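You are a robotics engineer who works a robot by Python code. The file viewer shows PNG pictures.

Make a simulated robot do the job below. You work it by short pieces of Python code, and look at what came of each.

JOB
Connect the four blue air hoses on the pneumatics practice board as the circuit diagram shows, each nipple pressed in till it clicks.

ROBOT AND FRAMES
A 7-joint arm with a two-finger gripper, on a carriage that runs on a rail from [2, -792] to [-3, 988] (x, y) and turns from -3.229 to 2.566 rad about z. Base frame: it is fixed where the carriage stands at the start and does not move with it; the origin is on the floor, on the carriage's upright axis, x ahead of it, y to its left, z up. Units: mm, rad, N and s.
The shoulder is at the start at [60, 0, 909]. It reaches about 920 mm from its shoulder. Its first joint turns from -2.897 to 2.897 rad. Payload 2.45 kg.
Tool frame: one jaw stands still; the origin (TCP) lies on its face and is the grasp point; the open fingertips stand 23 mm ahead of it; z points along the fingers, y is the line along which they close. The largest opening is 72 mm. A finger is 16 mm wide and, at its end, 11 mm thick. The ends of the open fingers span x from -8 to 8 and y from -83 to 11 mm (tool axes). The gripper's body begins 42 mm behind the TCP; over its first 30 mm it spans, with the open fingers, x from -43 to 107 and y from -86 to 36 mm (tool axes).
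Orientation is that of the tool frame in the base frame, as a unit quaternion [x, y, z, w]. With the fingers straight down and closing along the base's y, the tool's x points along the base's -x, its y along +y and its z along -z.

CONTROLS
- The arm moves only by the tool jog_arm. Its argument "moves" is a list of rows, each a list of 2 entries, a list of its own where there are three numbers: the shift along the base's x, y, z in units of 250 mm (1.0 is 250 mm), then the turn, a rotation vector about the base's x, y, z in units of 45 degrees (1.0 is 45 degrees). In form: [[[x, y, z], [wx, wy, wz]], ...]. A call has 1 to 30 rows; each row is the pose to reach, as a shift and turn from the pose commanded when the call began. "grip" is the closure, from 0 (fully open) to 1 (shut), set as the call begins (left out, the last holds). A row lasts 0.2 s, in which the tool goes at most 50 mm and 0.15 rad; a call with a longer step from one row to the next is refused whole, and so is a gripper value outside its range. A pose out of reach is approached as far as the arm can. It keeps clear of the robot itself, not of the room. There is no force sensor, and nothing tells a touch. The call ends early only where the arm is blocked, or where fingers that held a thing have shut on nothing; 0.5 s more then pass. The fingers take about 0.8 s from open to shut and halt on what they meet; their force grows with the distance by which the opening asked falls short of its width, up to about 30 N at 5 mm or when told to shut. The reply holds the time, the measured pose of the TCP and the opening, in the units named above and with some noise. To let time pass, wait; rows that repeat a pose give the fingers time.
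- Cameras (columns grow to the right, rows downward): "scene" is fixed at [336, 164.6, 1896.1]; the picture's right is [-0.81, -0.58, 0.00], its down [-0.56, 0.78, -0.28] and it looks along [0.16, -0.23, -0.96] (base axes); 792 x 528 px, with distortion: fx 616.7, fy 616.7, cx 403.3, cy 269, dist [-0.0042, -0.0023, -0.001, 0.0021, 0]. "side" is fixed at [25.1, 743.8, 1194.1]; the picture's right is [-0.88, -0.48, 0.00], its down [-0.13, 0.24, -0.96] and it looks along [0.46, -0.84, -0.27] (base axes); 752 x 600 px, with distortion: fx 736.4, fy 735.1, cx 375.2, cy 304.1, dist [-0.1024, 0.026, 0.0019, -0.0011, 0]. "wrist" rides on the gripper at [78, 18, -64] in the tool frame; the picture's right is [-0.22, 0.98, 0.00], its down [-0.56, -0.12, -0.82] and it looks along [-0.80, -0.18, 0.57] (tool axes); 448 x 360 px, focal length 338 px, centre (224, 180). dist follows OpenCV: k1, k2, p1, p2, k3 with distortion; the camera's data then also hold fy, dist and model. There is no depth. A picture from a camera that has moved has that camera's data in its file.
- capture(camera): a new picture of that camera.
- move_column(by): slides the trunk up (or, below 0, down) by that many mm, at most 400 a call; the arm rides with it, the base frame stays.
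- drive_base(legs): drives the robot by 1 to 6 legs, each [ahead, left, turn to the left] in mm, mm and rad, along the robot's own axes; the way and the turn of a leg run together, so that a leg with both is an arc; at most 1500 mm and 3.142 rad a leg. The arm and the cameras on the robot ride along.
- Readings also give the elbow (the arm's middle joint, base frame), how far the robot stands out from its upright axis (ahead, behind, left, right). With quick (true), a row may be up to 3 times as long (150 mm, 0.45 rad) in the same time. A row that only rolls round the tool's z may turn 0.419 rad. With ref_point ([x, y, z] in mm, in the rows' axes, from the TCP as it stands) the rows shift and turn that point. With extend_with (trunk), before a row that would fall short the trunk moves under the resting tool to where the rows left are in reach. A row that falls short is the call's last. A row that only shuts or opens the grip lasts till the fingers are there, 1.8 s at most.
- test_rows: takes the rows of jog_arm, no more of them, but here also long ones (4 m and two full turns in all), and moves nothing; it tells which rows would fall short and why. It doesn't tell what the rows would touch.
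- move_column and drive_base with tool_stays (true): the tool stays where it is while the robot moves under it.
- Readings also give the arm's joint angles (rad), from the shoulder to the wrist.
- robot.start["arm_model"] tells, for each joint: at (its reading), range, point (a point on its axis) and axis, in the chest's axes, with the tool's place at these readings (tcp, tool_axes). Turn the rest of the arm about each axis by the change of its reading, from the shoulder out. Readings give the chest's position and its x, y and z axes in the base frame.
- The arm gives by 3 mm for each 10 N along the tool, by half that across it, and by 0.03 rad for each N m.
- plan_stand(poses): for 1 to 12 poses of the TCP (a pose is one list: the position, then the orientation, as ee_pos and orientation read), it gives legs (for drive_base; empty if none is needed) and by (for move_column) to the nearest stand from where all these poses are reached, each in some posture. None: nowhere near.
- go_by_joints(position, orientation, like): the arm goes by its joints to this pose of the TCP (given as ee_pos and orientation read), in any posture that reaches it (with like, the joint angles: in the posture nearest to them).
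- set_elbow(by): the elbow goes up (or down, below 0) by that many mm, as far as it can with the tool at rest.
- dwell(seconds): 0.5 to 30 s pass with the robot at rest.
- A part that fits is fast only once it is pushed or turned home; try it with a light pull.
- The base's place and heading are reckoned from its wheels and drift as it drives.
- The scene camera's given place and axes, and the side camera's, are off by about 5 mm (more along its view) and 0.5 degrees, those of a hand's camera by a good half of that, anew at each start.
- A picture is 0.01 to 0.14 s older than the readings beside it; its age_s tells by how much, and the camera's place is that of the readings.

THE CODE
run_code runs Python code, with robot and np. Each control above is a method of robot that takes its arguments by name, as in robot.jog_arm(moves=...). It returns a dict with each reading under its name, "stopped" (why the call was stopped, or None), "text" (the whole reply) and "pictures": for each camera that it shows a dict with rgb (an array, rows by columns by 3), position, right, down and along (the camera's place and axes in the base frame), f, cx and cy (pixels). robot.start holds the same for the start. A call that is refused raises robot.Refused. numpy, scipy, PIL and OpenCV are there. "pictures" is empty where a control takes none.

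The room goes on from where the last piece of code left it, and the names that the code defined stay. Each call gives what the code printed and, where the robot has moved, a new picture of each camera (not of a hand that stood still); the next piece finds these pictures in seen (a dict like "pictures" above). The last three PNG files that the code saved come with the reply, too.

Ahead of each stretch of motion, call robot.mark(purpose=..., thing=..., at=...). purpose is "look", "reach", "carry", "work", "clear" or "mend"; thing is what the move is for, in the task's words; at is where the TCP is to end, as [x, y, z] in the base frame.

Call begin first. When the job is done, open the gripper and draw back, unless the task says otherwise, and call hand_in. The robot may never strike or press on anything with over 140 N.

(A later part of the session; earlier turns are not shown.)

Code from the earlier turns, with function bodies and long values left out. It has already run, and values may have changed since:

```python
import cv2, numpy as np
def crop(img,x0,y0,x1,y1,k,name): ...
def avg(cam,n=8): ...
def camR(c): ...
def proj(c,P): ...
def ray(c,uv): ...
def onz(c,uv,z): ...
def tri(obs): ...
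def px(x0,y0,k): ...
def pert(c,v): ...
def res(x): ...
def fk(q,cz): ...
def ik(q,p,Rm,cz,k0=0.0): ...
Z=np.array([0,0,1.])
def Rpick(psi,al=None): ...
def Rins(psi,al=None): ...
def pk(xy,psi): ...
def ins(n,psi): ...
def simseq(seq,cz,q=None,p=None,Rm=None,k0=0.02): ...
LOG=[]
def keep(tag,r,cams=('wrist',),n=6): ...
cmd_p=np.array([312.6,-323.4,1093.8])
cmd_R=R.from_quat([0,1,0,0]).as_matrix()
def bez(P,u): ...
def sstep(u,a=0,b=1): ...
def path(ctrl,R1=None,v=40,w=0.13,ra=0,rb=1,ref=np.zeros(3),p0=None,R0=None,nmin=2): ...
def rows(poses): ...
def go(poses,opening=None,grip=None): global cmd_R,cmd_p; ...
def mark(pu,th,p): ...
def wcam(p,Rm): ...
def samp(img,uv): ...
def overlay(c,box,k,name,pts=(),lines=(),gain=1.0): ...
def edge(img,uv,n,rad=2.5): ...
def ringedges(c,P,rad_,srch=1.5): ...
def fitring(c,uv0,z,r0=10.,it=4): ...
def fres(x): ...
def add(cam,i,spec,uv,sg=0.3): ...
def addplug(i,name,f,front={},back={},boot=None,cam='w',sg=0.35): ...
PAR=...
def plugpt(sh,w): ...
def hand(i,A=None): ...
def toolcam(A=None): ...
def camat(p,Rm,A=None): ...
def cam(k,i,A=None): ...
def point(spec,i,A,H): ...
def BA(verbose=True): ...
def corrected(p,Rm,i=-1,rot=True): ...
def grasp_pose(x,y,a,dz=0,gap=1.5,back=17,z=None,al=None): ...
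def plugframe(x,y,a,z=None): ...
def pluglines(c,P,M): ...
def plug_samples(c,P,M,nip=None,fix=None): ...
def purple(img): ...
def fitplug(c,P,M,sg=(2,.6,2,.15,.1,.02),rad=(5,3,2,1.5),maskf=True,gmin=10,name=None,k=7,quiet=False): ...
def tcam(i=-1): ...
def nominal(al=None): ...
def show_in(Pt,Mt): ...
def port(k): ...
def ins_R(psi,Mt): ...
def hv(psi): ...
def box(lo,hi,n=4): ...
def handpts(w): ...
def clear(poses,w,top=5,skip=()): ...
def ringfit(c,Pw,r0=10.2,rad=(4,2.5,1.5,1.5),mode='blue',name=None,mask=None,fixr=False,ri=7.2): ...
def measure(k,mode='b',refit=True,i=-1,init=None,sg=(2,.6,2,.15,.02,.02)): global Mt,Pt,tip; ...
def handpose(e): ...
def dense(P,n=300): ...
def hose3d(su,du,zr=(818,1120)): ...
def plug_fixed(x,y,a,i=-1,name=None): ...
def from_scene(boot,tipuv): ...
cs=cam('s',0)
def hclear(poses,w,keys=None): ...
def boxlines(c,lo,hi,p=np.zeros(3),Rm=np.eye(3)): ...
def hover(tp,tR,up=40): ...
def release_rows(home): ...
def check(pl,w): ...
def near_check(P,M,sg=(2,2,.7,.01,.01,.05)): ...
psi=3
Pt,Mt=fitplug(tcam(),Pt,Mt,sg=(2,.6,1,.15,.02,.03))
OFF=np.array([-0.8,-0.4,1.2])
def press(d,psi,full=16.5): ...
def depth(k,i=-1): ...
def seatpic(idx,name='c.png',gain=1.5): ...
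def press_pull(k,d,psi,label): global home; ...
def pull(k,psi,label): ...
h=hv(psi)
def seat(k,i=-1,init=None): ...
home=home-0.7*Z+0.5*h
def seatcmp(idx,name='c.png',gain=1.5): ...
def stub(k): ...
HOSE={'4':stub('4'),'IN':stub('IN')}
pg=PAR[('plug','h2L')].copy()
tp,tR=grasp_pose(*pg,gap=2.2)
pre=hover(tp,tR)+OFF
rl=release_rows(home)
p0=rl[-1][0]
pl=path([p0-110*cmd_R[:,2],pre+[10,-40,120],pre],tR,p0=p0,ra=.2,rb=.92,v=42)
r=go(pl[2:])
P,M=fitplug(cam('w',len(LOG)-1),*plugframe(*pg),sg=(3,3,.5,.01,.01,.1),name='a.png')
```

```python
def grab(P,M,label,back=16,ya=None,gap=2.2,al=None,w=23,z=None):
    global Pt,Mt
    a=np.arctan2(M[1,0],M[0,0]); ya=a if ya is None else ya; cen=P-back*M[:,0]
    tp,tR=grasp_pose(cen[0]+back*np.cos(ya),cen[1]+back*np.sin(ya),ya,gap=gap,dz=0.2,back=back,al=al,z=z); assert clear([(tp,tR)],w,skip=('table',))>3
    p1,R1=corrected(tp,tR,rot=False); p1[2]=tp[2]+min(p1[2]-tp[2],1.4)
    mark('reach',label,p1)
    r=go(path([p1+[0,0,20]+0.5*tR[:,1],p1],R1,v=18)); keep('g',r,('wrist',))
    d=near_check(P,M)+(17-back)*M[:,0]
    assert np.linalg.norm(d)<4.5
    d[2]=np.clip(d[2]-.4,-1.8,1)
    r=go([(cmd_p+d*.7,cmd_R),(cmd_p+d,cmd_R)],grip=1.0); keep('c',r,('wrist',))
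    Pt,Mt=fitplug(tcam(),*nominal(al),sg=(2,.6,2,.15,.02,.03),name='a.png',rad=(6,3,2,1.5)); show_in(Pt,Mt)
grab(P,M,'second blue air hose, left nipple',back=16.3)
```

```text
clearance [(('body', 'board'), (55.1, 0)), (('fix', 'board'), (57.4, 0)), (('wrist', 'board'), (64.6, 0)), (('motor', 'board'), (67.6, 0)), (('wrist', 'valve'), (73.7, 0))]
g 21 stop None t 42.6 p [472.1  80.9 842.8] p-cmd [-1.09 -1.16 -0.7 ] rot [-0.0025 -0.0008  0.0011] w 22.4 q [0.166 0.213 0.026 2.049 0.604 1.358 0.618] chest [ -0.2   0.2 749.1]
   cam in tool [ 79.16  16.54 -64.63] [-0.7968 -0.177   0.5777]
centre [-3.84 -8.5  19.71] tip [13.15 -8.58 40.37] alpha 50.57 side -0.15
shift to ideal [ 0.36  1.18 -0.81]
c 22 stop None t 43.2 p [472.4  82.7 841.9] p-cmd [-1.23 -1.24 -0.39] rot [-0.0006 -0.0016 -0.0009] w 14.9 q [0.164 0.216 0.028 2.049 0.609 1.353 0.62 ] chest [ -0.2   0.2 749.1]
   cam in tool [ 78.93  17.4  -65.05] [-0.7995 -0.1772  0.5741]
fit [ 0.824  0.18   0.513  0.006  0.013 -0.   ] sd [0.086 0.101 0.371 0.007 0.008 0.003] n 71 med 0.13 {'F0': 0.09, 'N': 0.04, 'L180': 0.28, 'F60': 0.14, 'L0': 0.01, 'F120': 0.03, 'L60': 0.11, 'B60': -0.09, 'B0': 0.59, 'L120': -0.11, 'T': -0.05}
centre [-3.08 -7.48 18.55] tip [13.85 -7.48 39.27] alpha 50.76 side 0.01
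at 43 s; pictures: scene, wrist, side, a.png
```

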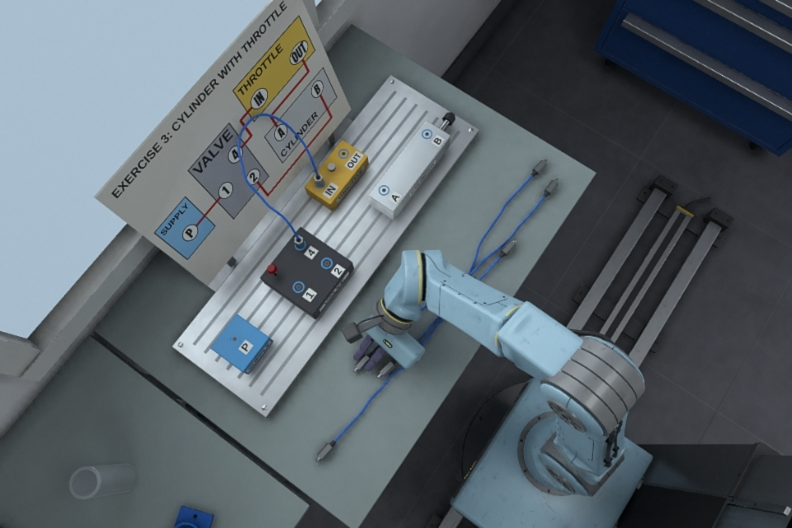

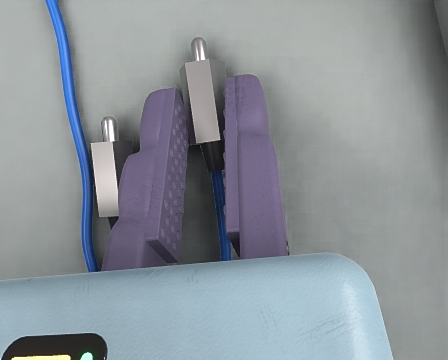

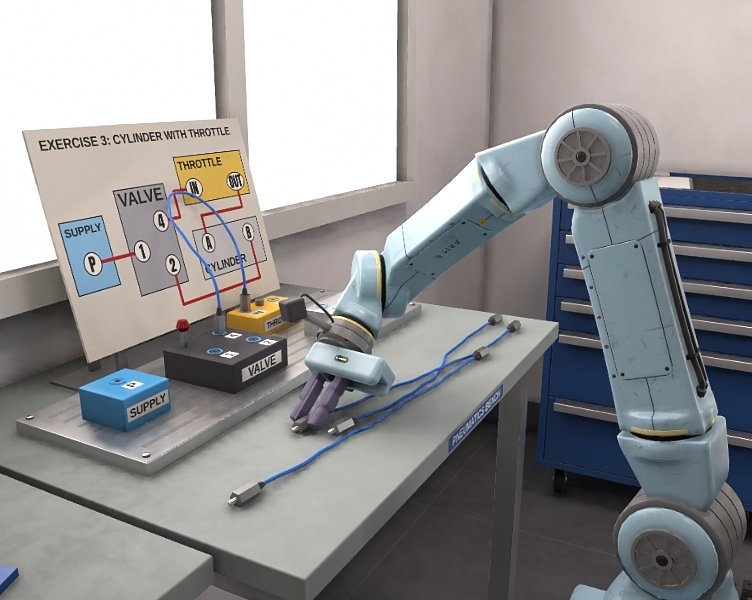

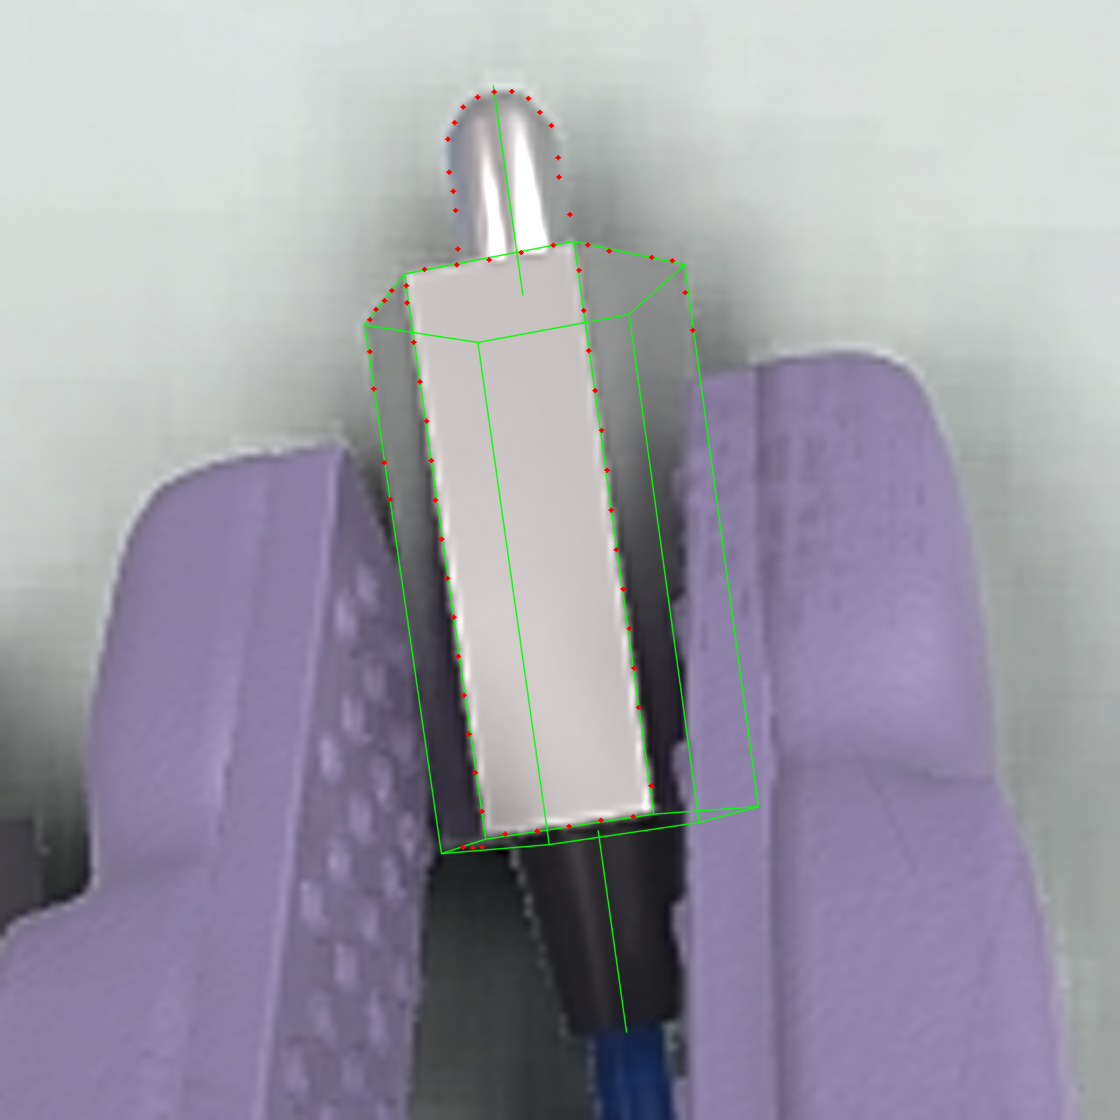

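```python
tip=Pt+9.5*Mt[:,0]; psi=-40; R1=ins_R(psi,Mt); t0=cmd_p+cmd_R@tip
goal=port('A')+5*Z+OFF
pl=path([t0+[5,-30,150],goal+[-60,70,130],goal+[0,0,70],goal],R1,ref=tip,ra=0.06,rb=0.72,v=35,w=0.12)
assert check(pl[1:],15)>10; clear([(port('A')-0.5*Z-R1@Pt,R1)],24)
mark('carry','second blue air hose, nipple to cylinder port A',pl[-1][0])
r=go(pl); e=keep('b3',r,('wrist','side','scene'))
uv,d1,d2_=measure('A',mode='blue',init=(Pt,Mt),sg=(2,.6,1,.15,.02,.03))
```

```text
19 every row is in reach
clearance [(('fix', 'cyl'), (22.9, 18)), (('mov', 'cyl'), (22.9, 18)), (('mov', 'table'), (43.7, 0)), (('fix', 'table'), (44.0, 0)), (('cam', 'valve'), (56.7, 18))]
hose 4 [(162, 'wrist'), (156, 'wrist'), (149, 'wrist'), (143, 'wrist'), (141, 'body'), (135, 'body'), (133, 'body'), (129, 'fix'), (124, 'fix'), (121, 'fix'), (120, 'fix'), (120, 'fix'), (121, 'fix'), (124, 'fix'), (125, 'body'), (124, 'body'), (121, 'wrist'), (121, 'wrist'), (122, 'wrist')]
hose IN [(201, 'wrist'), (197, 'wrist'), (196, 'wrist'), (200, 'wrist'), (201, 'wrist'), (194, 'motor'), (185, 'motor'), (179, 'motor'), (174, 'motor'), (170, 'fix'), (159, 'fix'), (149, 'fix'), (139, 'fix'), (129, 'fix'), (120, 'fix'), (109, 'fix'), (100, 'fix'), (97, 'fix'), (96, 'fix')]
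clearance [(('fix', 'cyl'), (6.7, 0)), (('mov', 'cyl'), (6.7, 0)), (('cam', 'valve'), (47.3, 0)), (('body', 'cyl'), (50.2, 0)), (('fix', 'board'), (50.5, 0))]
b3 23 stop None t 47.6 p [ 604.2 -153.   924.7] p-cmd [-0.92  0.17 -0.35] rot [ 0.0001  0.001  -0.    ] w 14.3 q [ 0.19   0.264  0.019  1.623 -0.73   0.822  0.611] chest [ -0.2   0.2 748.8]
   cam in tool [ 76.61  16.02 -63.66] [-0.7997 -0.1765  0.574 ]
fit [ 0.252  0.069 -0.839  0.013 -0.011 -0.008] sd [0.09  0.081 0.321 0.008 0.007 0.003] n 76 med 0.12 {'F0': -0.0, 'N': 0.04, 'L180': 0.09, 'F60': 0.11, 'L0': 0.03, 'B120': -0.04, 'F120': -0.14, 'L60': 0.12, 'B60': 0.78, 'B0': -0.3, 'L120': -0.09, 'T': 0.01}
centre [-3.57 -7.55 19.28] tip [13.57 -7.34 39.81] alpha 50.15 side 0.46
tip [ 610.76 -169.07  886.14] axis [-0.003  0.014 -1.   ] port-tip by pose [ 1.17  1.49 -6.21]
ring [ 0.29  0.79 -1.25  0.03] dist 126.4 n 95 rms 0.33 uv [202.32  19.97]
port-tip by ring [ 0.84  2.33 -5.  ]
ring [ 0.28  0.8  -0.    0.03] dist 126.4 n 95 rms 0.35 uv [202.29  19.95]
port-tip by ray [ 1.58  1.44 -5.48]
at 48 s; pictures: scene, wrist, side, a.png, b.png
```

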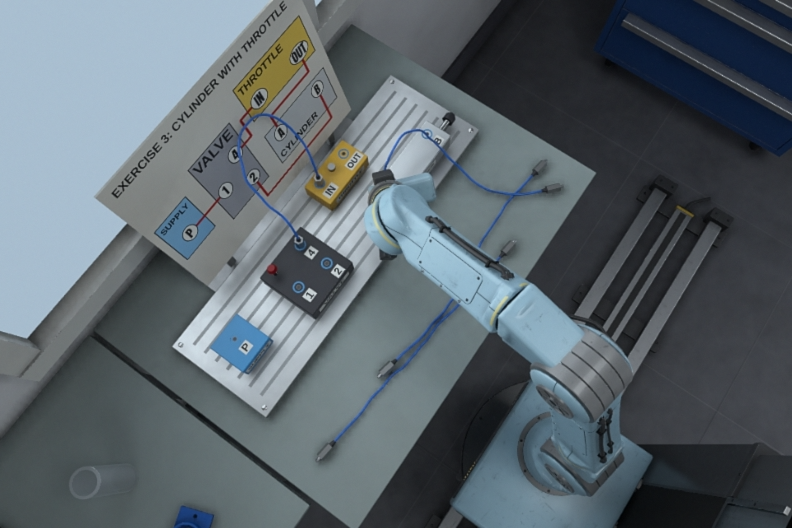

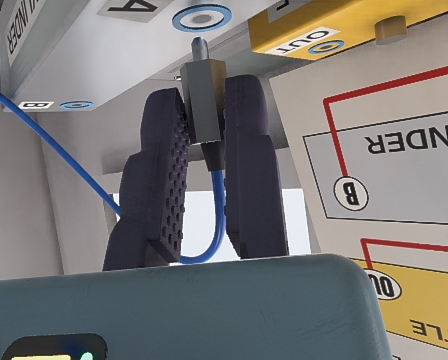

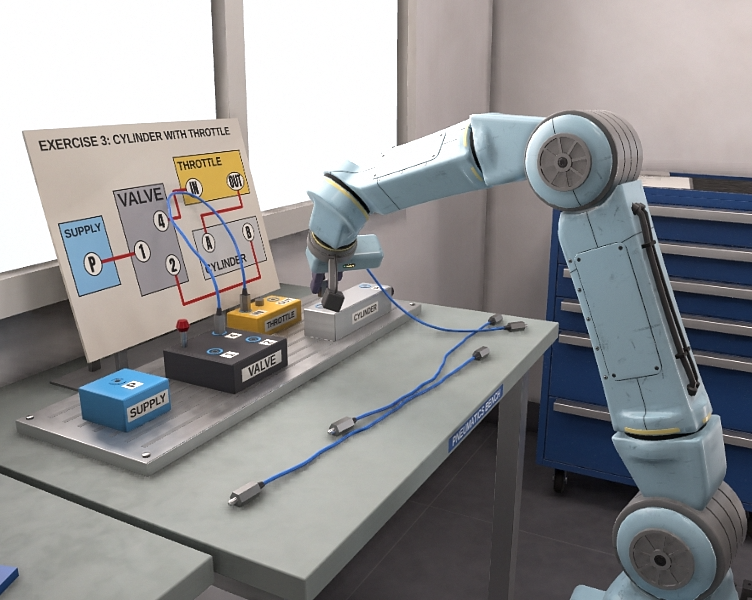

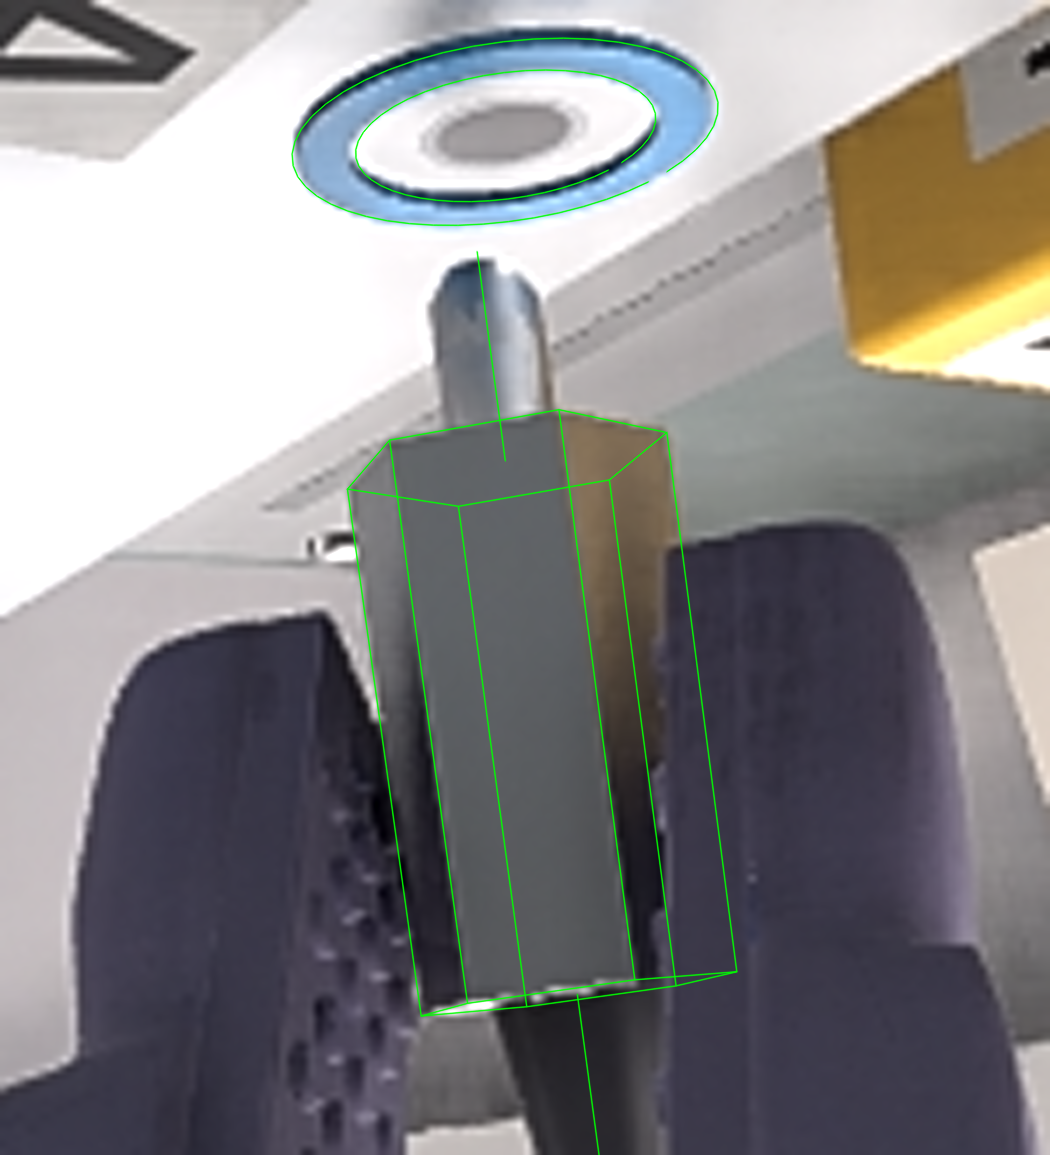

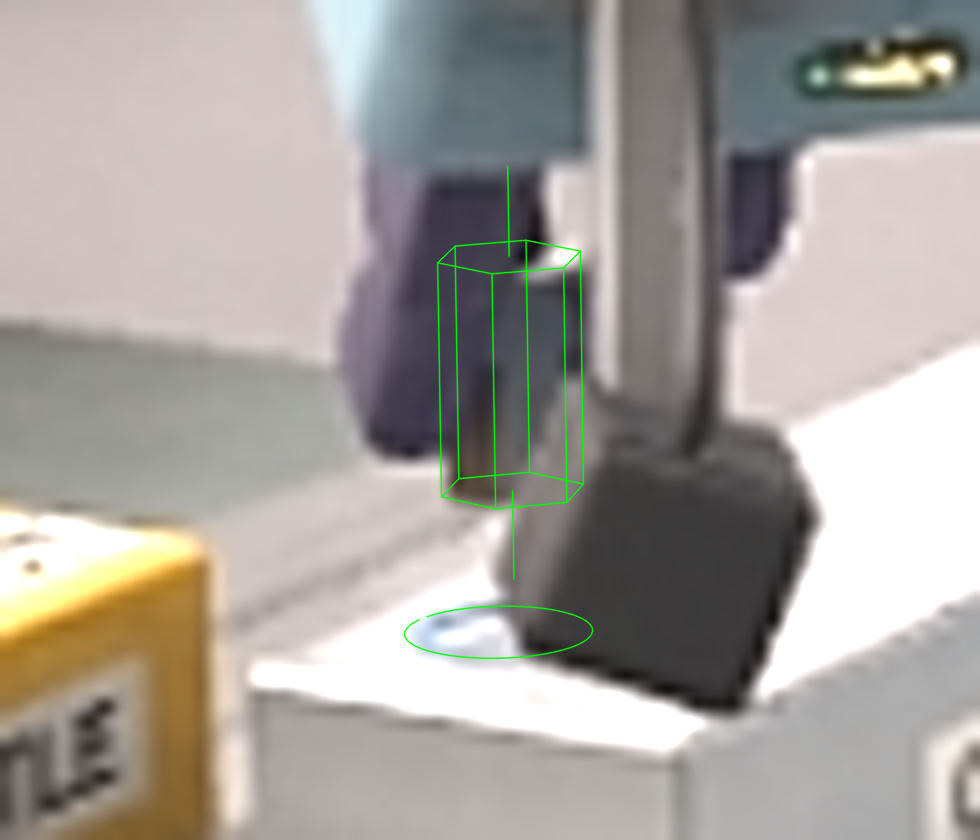

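```python
add('w',23,('pt','A'),uv,.25)
def press(d,psi,full=17.0,fw=1.5):
    p=cmd_p+np.r_[d[:2],0]; z=d[2]; L=[(p+Z*z*.5,cmd_R)]
    for dep in [1.0,5.0,9.5,13.5,full]: L.append((p+Z*(z-dep)+fw*np.clip((dep-6)/8,0,1)*hv(psi),cmd_R))
    return L
def press_only(k,d,psi,label,**kw):
    global home
    pl=press(d,psi,**kw); home=cmd_p+d-10.5*Z
    mark('work','press the nipple into '+label,pl[-1][0])
    r=go(pl); keep('press',r,('wrist',)); print('port-tip',depth(k).round(2)); seat(k); seatcmp([19,-1],gain=1.3)
press_only('A',(d1+d2_)/2,psi,'cylinder port A')
```

```text
press 24 stop None t 49.1 p [ 605.8 -153.2  909.5] p-cmd [-1.69 -0.95  6.69] rot [-0.0093 -0.0063  0.0004] w 14.3 q [ 0.169  0.278  0.002  1.658 -0.761  0.77   0.681] chest [ -0.1   0.5 748.7]
   cam in tool [ 78.    18.95 -65.35] [-0.7998 -0.1766  0.5738]
port-tip [-1.17  0.31  9.06]
centre [ 0.06 -6.29 16.01] tip [18.68 -6.42 35.21] alpha 45.89 side -0.26
   front [-2.89  4.4   0.67] axis [-0.062  0.042 -0.997] cmd-act [ 1.15  0.24 -7.06]
at 49 s; pictures: scene, wrist, side, c.png
```

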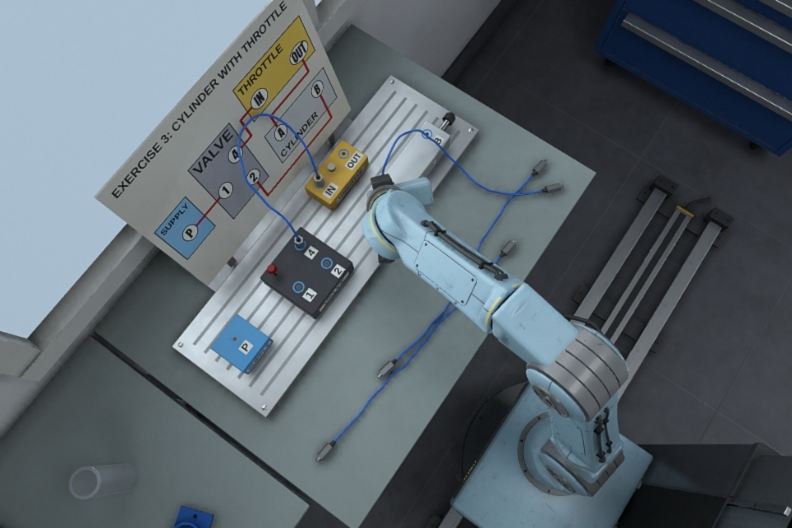

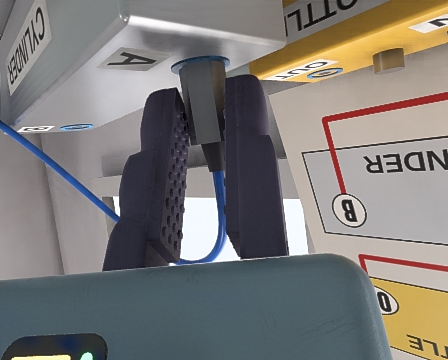

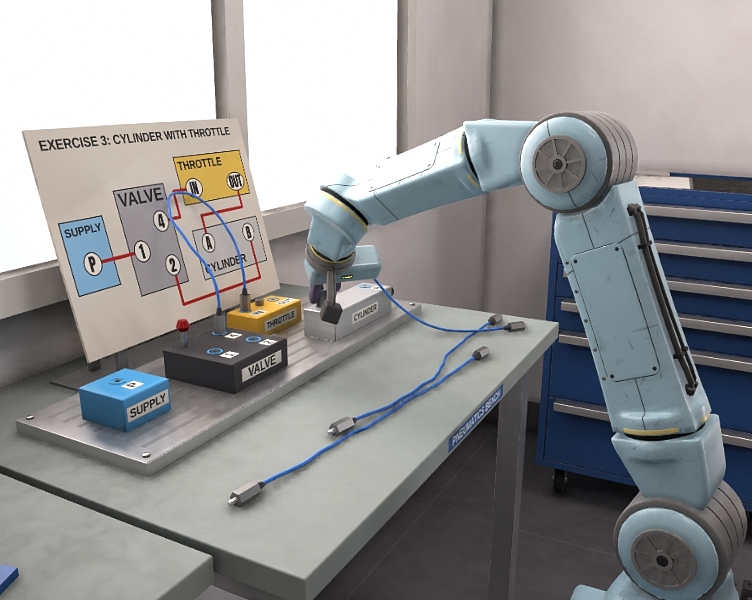

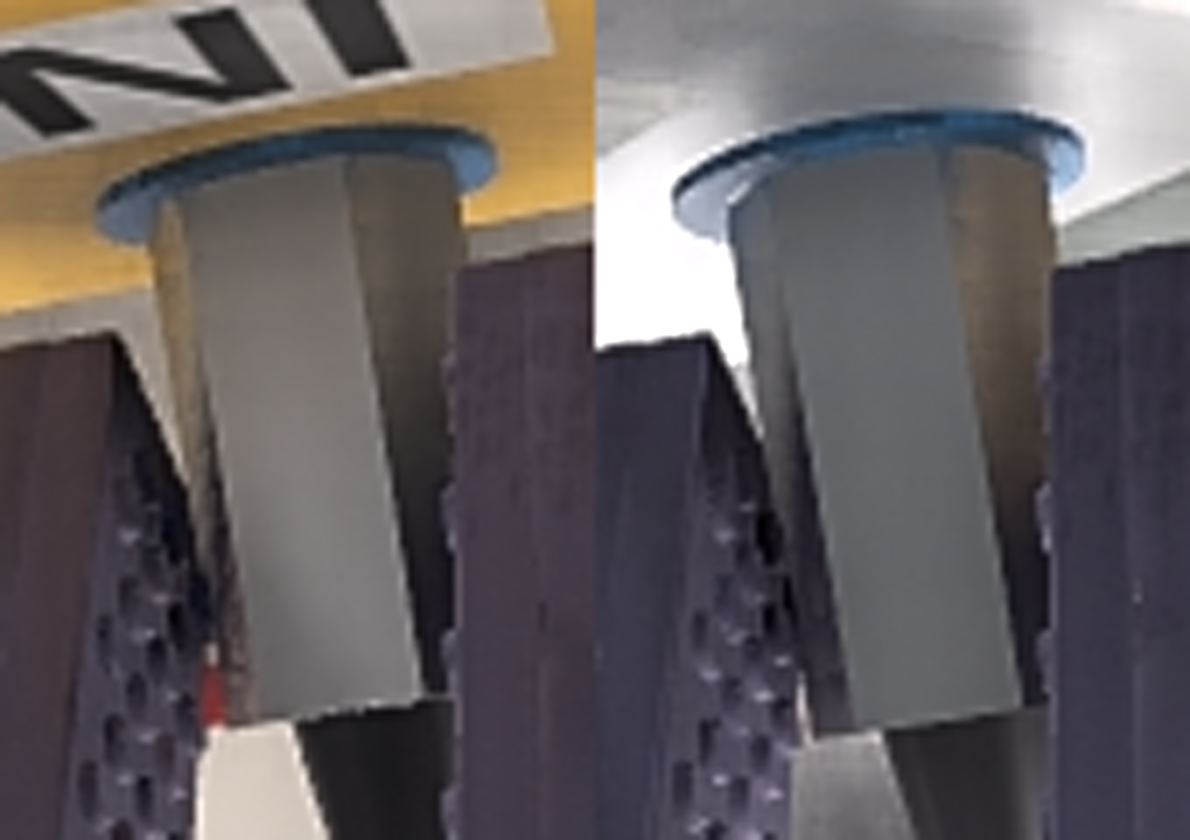

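```python
def seatcmp2(idx,name='c.png',gain=1.6):
    A=np.hstack([LOG[i]['wrist']['rgb'][50:85,166:238] for i in idx]); B=np.hstack([LOG[i]['wrist']['rgb'][130:180,166:238] for i in idx])
    crop(255*(np.vstack([A,B])/255*gain*.7)**.7,0,0,72*len(idx),85,8,name)
seatcmp2([17,19,24])
def rowprof(i,x0,x1,y0,y1):
    im=LOG[i]['wrist']['rgb'][y0:y1,x0:x1]; b=(im[...,2]-im[...,0]).mean(1); g=np.diff(b); j=g.argmax(); w=np.clip(g[j-1:j+2],0,None); return y0+j+1+(w[2]-w[0])/w.sum()
for i in [7,10,15,16,17,18,19,23,24]: print(i,'boot end v',rowprof(i,216,220,160,185).round(2))
```

```text
7 boot end v 175.98
10 boot end v 176.09
15 boot end v 168.93
16 boot end v 169.91
17 boot end v 169.83
18 boot end v 169.89
19 boot end v 169.88
23 boot end v 170.83
24 boot end v 171.09
at 49 s; pictures: c.png
```

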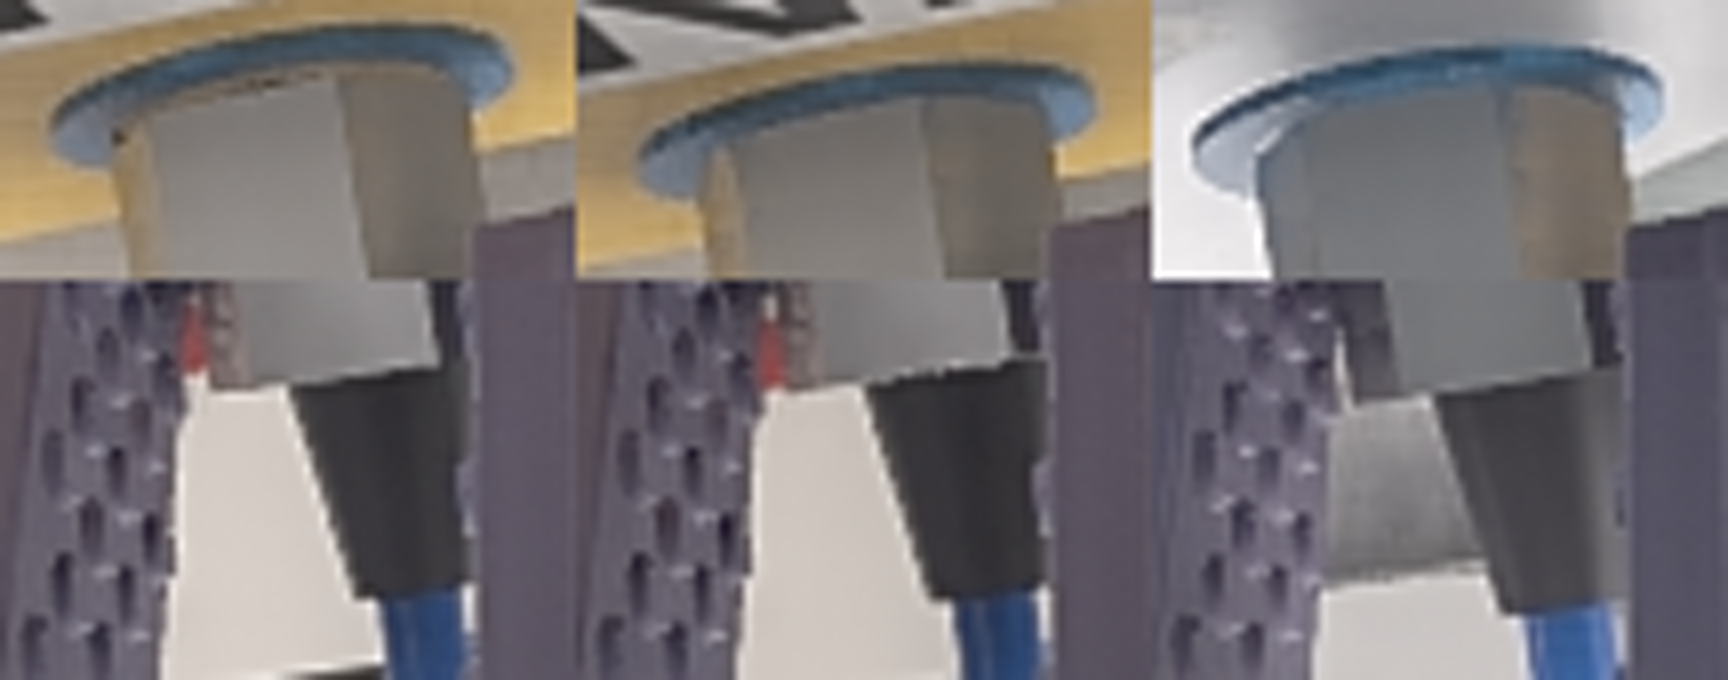

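```python
h=hv(psi); p=cmd_p-0.6*h-0.4*cmd_R[:,1]-1.3*Z
mark('work','press the nipple home in cylinder port A',p)
r=go([(p,cmd_R)]); keep('press',r,('wrist',)); print(depth('A'))
home=home-0.3*h
pull('A',psi,'cylinder port A'); seatcmp2([24,25,26])
```

```text
press 25 stop None t 49.6 p [ 605.6 -153.1  909.4] p-cmd [-1.17 -0.93  7.89] rot [-0.0097 -0.0109  0.0026] w 14.3 q [ 0.168  0.276  0.     1.663 -0.764  0.761  0.689] chest [ -0.2   0.6 748.7]
   cam in tool [ 78.13  17.96 -64.97] [-0.8002 -0.1807  0.5717]
[-0.88341904  0.76923139  9.1521269 ]
pull 26 stop None t 50.2 p [ 606.1 -153.5  909.8] p-cmd [ 0.61 -2.92 -2.21] rot [-0.0004  0.0032 -0.0027] w 14.3 q [ 0.175  0.278  0.007  1.648 -0.745  0.789  0.656] chest [  1.5   1.4 747.8]
   cam in tool [ 79.48  18.2  -64.7 ] [-0.7996 -0.1759  0.5743]
port-tip [-0.42  0.15  8.97]
at 50 s; pictures: scene, wrist, side, c.png
```

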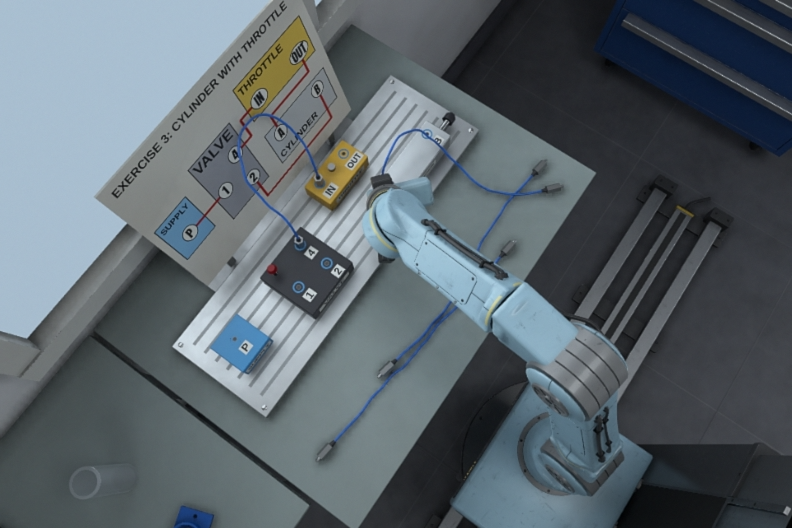

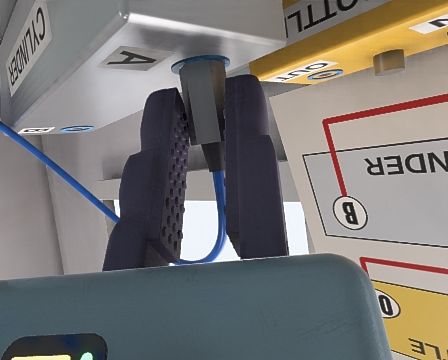

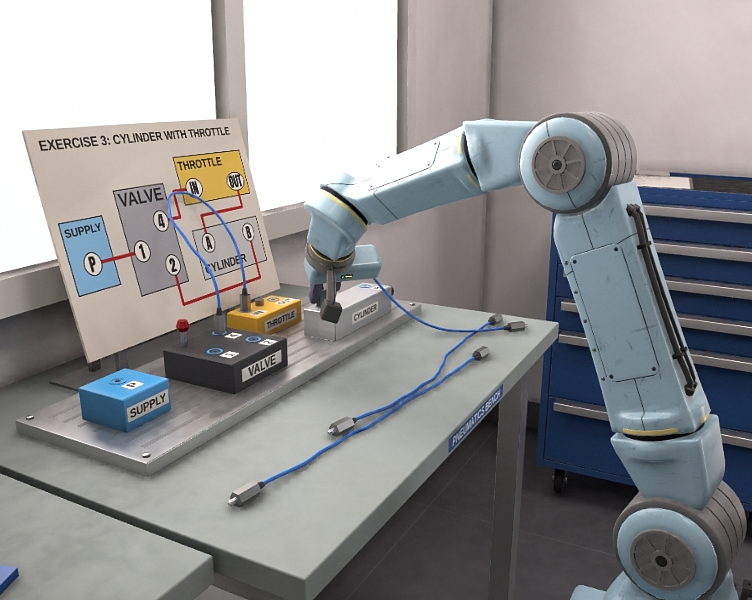

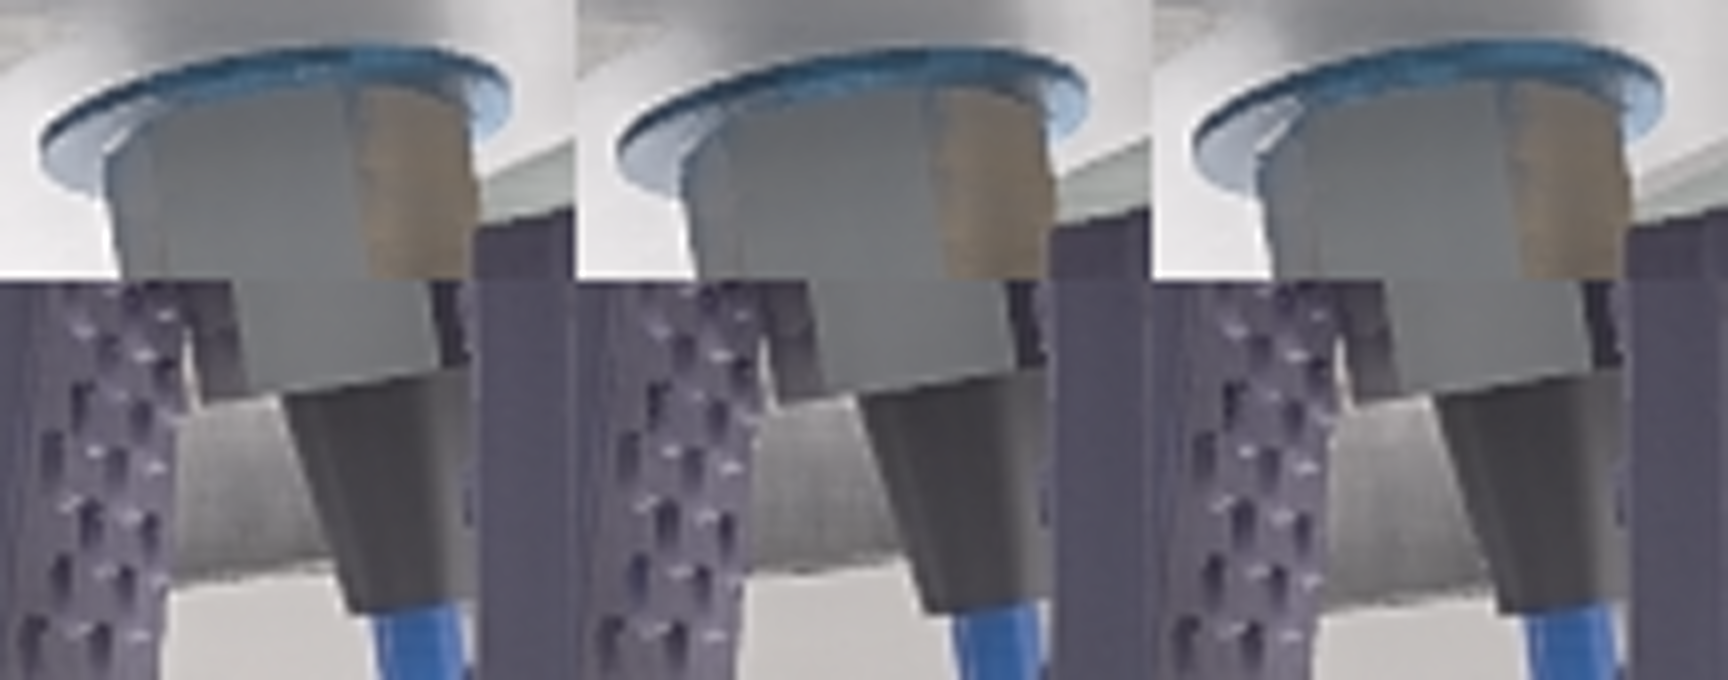

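```python
crop(LOG[-1]['scene']['rgb'],370,110,580,225,8,'a.png')
crop(LOG[-1]['side']['rgb'],360,270,540,350,9,'b.png')
```

```text
at 50 s; pictures: a.png, b.png
```

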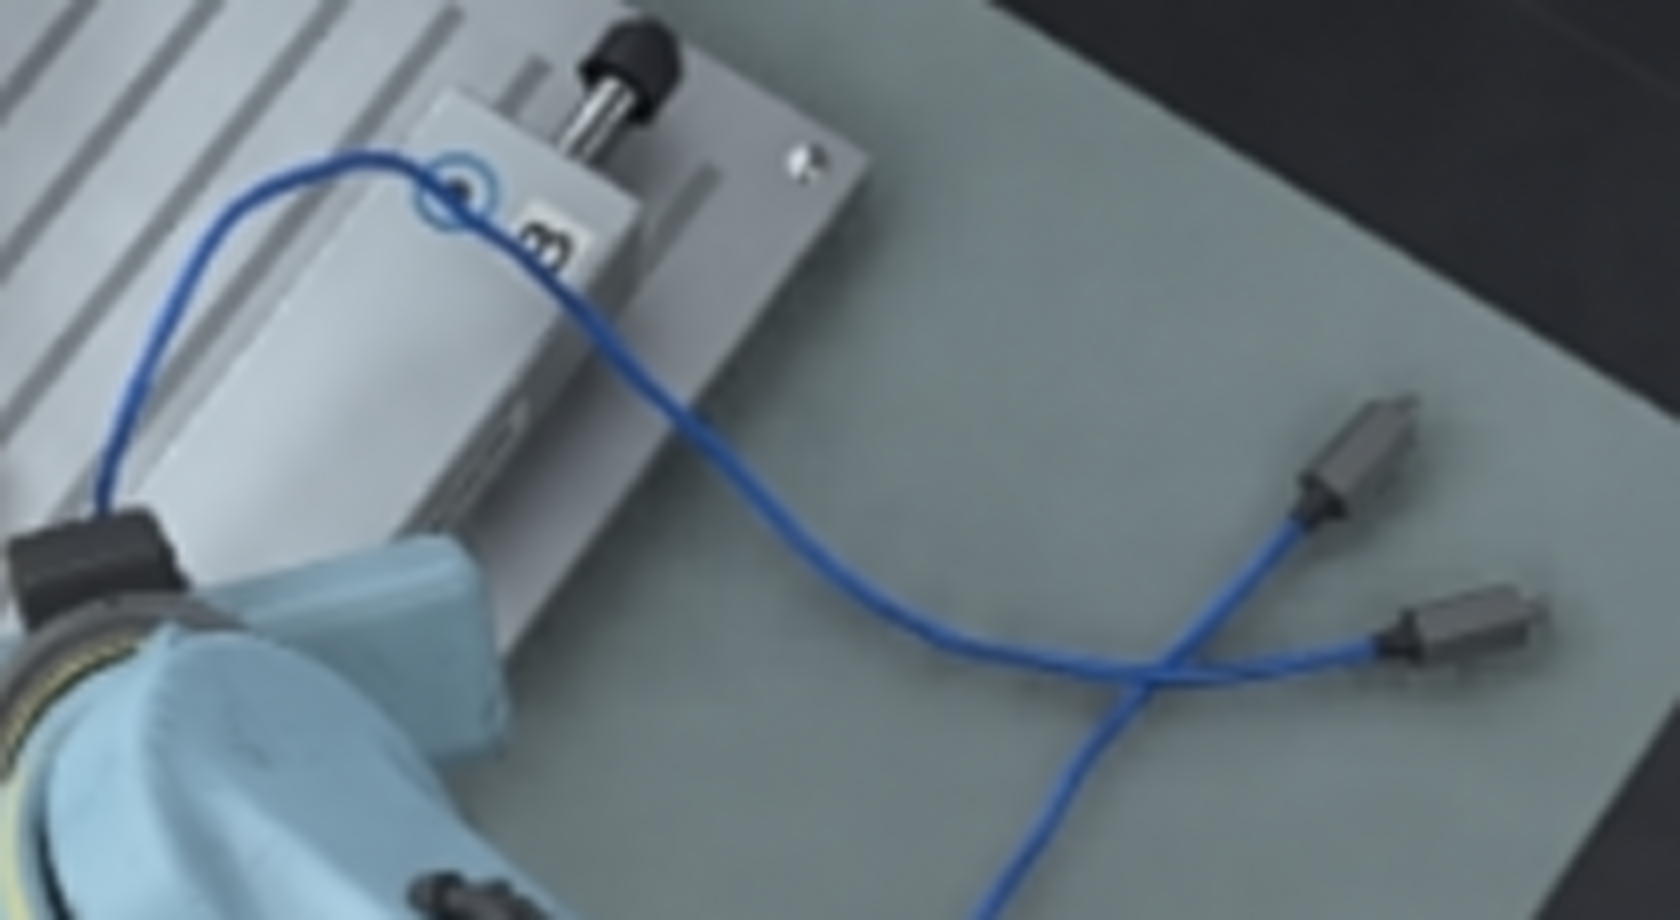

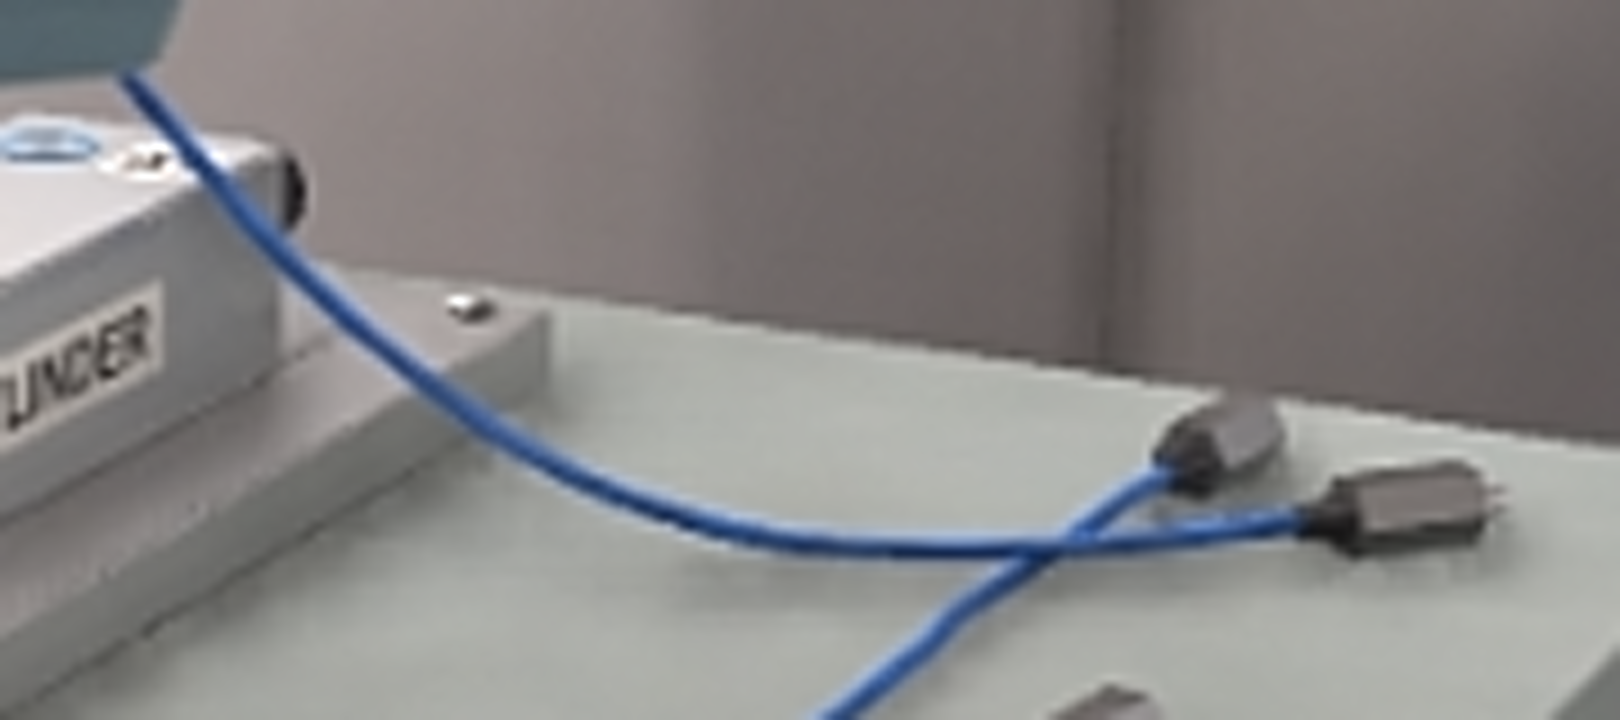

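```python
f=px(370,110,8); g=px(360,270,9)
H2=hose3d([f(*a) for a in [(1378,647),(1260,670),(1150,676),(1040,660),(940,635),(840,574),(740,472),(640,376),(545,275),(460,208)]],[g(*a) for a in [(1300,521),(1150,541),(1000,550),(850,546),(700,521),(580,478),(460,407),(330,300),(220,190),(125,78)]])
pg=from_scene(f(1378,647),f(1548,612)); pg=plug_fixed(*pg); print(pg,np.degrees(pg[2]))
H2=np.r_[H2,[onz(cs,f(350,160),935),onz(cs,f(220,235),965),onz(cs,f(105,490),970),port('A')+[0,0,55],port('A')]]
HOSE['2']=dense(H2)
AL=np.radians(53)
tp,tR=grasp_pose(*pg,gap=2.2,al=AL); hclear([(tp,tR)],24,['2']); clear([(tp,tR)],24,6)
Pn,Mn=nominal(AL)
for ps in [35,45,55,62,70]:
    R1=Rins(ps,AL); print(ps,end=' '); clear([(port('OUT')-0.5*Z-R1@Pn,R1)],24,7,skip=('throttle',))
pre=hover(tp,tR)+OFF; rl=release_rows(home); p0=rl[-1][0]
pl=path([p0-110*cmd_R[:,2],pre+[30,90,150],pre],tR,p0=p0,ra=.12,rb=.92,v=42)
check(rl+pl+[(tp,tR)],24)
R1=Rins(55,AL)
simseq([('h2R',(tp,tR)),('OUT',(port('OUT')-R1@Pn,R1))],749,LOG[-1]['q'],cmd_p,cmd_R)
```

```text
[ 382. -355.  827.] 0.4 | [ 402. -334.  826.] 0.1 | [ 422. -318.  826.] 0.1 | [ 445. -307.  826.] 0.1 | [ 468. -298.  828.] 0.1 | [ 495. -295.  834.] 0.0 | [ 526. -298.  844.] 0.1 | [ 555. -296.  865.] 0.1 | [ 581. -294.  889.] 0.0 | [ 604. -293.  896.] 7.9 | 
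len 41.4 yaw -132.6
fit [-1.951  0.673  0.     0.     0.     0.023] sd [0.165 0.147 0.01  0.001 0.001 0.013] n 98 med 0.17 {'B180': -0.03, 'N': 0.05, 'L180': -0.2, 'F60': 0.09, 'L0': 0.05, 'B120': -0.1, 'F120': -0.04, 'L60': 0.69, 'B60': -0.08, 'B0': -0.24, 'L120': -0.17, 'B300': -0.1, 'T': 0.47, 'B240': -0.21}
[ 359.91554743 -380.59543557   -2.29079644] -131.2529674607641
hose 2 [(7, 'motor')]
clearance [(('fix', 'table'), (1.2, 0)), (('mov', 'table'), (1.2, 0)), (('motor', 'table'), (15.3, 0)), (('body', 'table'), (29.1, 0)), (('wrist', 'table'), (38.4, 0)), (('wrist', 'cyl'), (69.9, 0))]
35 clearance [(('cam', 'cyl'), (9.0, 0)), (('fix', 'knob'), (11.8, 0)), (('mov', 'card'), (29.7, 0)), (('mov', 'knob'), (39.9, 0)), (('fix', 'board'), (42.0, 0)), (('mov', 'board'), (42.0, 0)), (('body', 'cyl'), (45.1, 0))]
45 clearance [(('cam', 'cyl'), (9.0, 0)), (('fix', 'knob'), (12.9, 0)), (('mov', 'card'), (26.8, 0)), (('body', 'card'), (34.1, 0)), (('mov', 'knob'), (37.6, 0)), (('fix', 'board'), (42.0, 0)), (('mov', 'board'), (42.0, 0))]
55 clearance [(('cam', 'cyl'), (9.0, 0)), (('fix', 'knob'), (15.0, 0)), (('body', 'card'), (23.9, 0)), (('mov', 'card'), (24.6, 0)), (('mov', 'knob'), (35.1, 0)), (('cam', 'rod'), (38.7, 0)), (('fix', 'board'), (42.0, 0))]
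62 clearance [(('cam', 'cyl'), (9.0, 0)), (('fix', 'knob'), (16.9, 0)), (('body', 'card'), (17.6, 0)), (('mov', 'card'), (23.5, 0)), (('mov', 'knob'), (33.2, 0)), (('cam', 'rod'), (34.8, 0)), (('fix', 'board'), (42.0, 0))]
70 clearance [(('body', 'card'), (11.2, 0)), (('cam', 'cyl'), (11.6, 0)), (('fix', 'knob'), (19.3, 0)), (('mov', 'card'), (22.7, 0)), (('mov', 'knob'), (31.0, 0)), (('cam', 'rod'), (36.1, 0)), (('fix', 'board'), (42.0, 0))]
25 every row is in reach
clearance [(('fix', 'table'), (1.2, 24)), (('mov', 'table'), (1.2, 24)), (('fix', 'cyl'), (7.8, 0)), (('mov', 'cyl'), (7.8, 0)), (('motor', 'table'), (15.3, 24))]
hose 4 [(119, 'wrist'), (118, 'wrist'), (117, 'wrist'), (116, 'wrist'), (120, 'wrist'), (135, 'wrist'), (150, 'wrist'), (163, 'body'), (174, 'body'), (186, 'body'), (198, 'body'), (207, 'motor'), (215, 'motor'), (217, 'wrist'), (217, 'wrist'), (217, 'wrist'), (214, 'wrist'), (212, 'wrist'), (212, 'wrist'), (210, 'wrist'), (211, 'wrist'), (221, 'wrist'), (240, 'wrist'), (249, 'wrist'), (254, 'wrist')]
hose IN [(94, 'fix'), (93, 'fix'), (93, 'fix'), (96, 'fix'), (104, 'fix'), (124, 'fix'), (142, 'fix'), (156, 'motor'), (165, 'motor'), (173, 'motor'), (181, 'motor'), (189, 'motor'), (198, 'motor'), (207, 'motor'), (215, 'motor'), (213, 'wrist'), (209, 'wrist'), (203, 'wrist'), (198, 'wrist'), (196, 'wrist'), (192, 'wrist'), (195, 'wrist'), (208, 'wrist'), (215, 'wrist'), (216, 'wrist')]
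hose 2 [(5, 'motor'), (5, 'motor'), (8, 'mov'), (12, 'mov'), (20, 'fix'), (28, 'fix'), (38, 'fix'), (50, 'fix'), (62, 'fix'), (76, 'fix'), (90, 'fix'), (97, 'motor'), (100, 'motor'), (105, 'motor'), (111, 'motor'), (118, 'motor'), (123, 'motor'), (125, 'motor'), (121, 'wrist'), (111, 'wrist'), (98, 'mov'), (75, 'mov'), (48, 'mov'), (35, 'mov'), (7, 'motor')]
  h2R [ 0.57  0.39  0.04  1.81 -1.43  1.6  -1.43] step 0.20 err 0.000 min6 0.87 elbow [ 221. -101. 1110.]
  OUT [ 0.64  0.86  0.56  0.72 -0.33  1.72 -1.79] step 0.08 err 0.000 min6 1.63 elbow [ 335. -180.  990.]
at 50 s; pictures: scene, wrist, side
```

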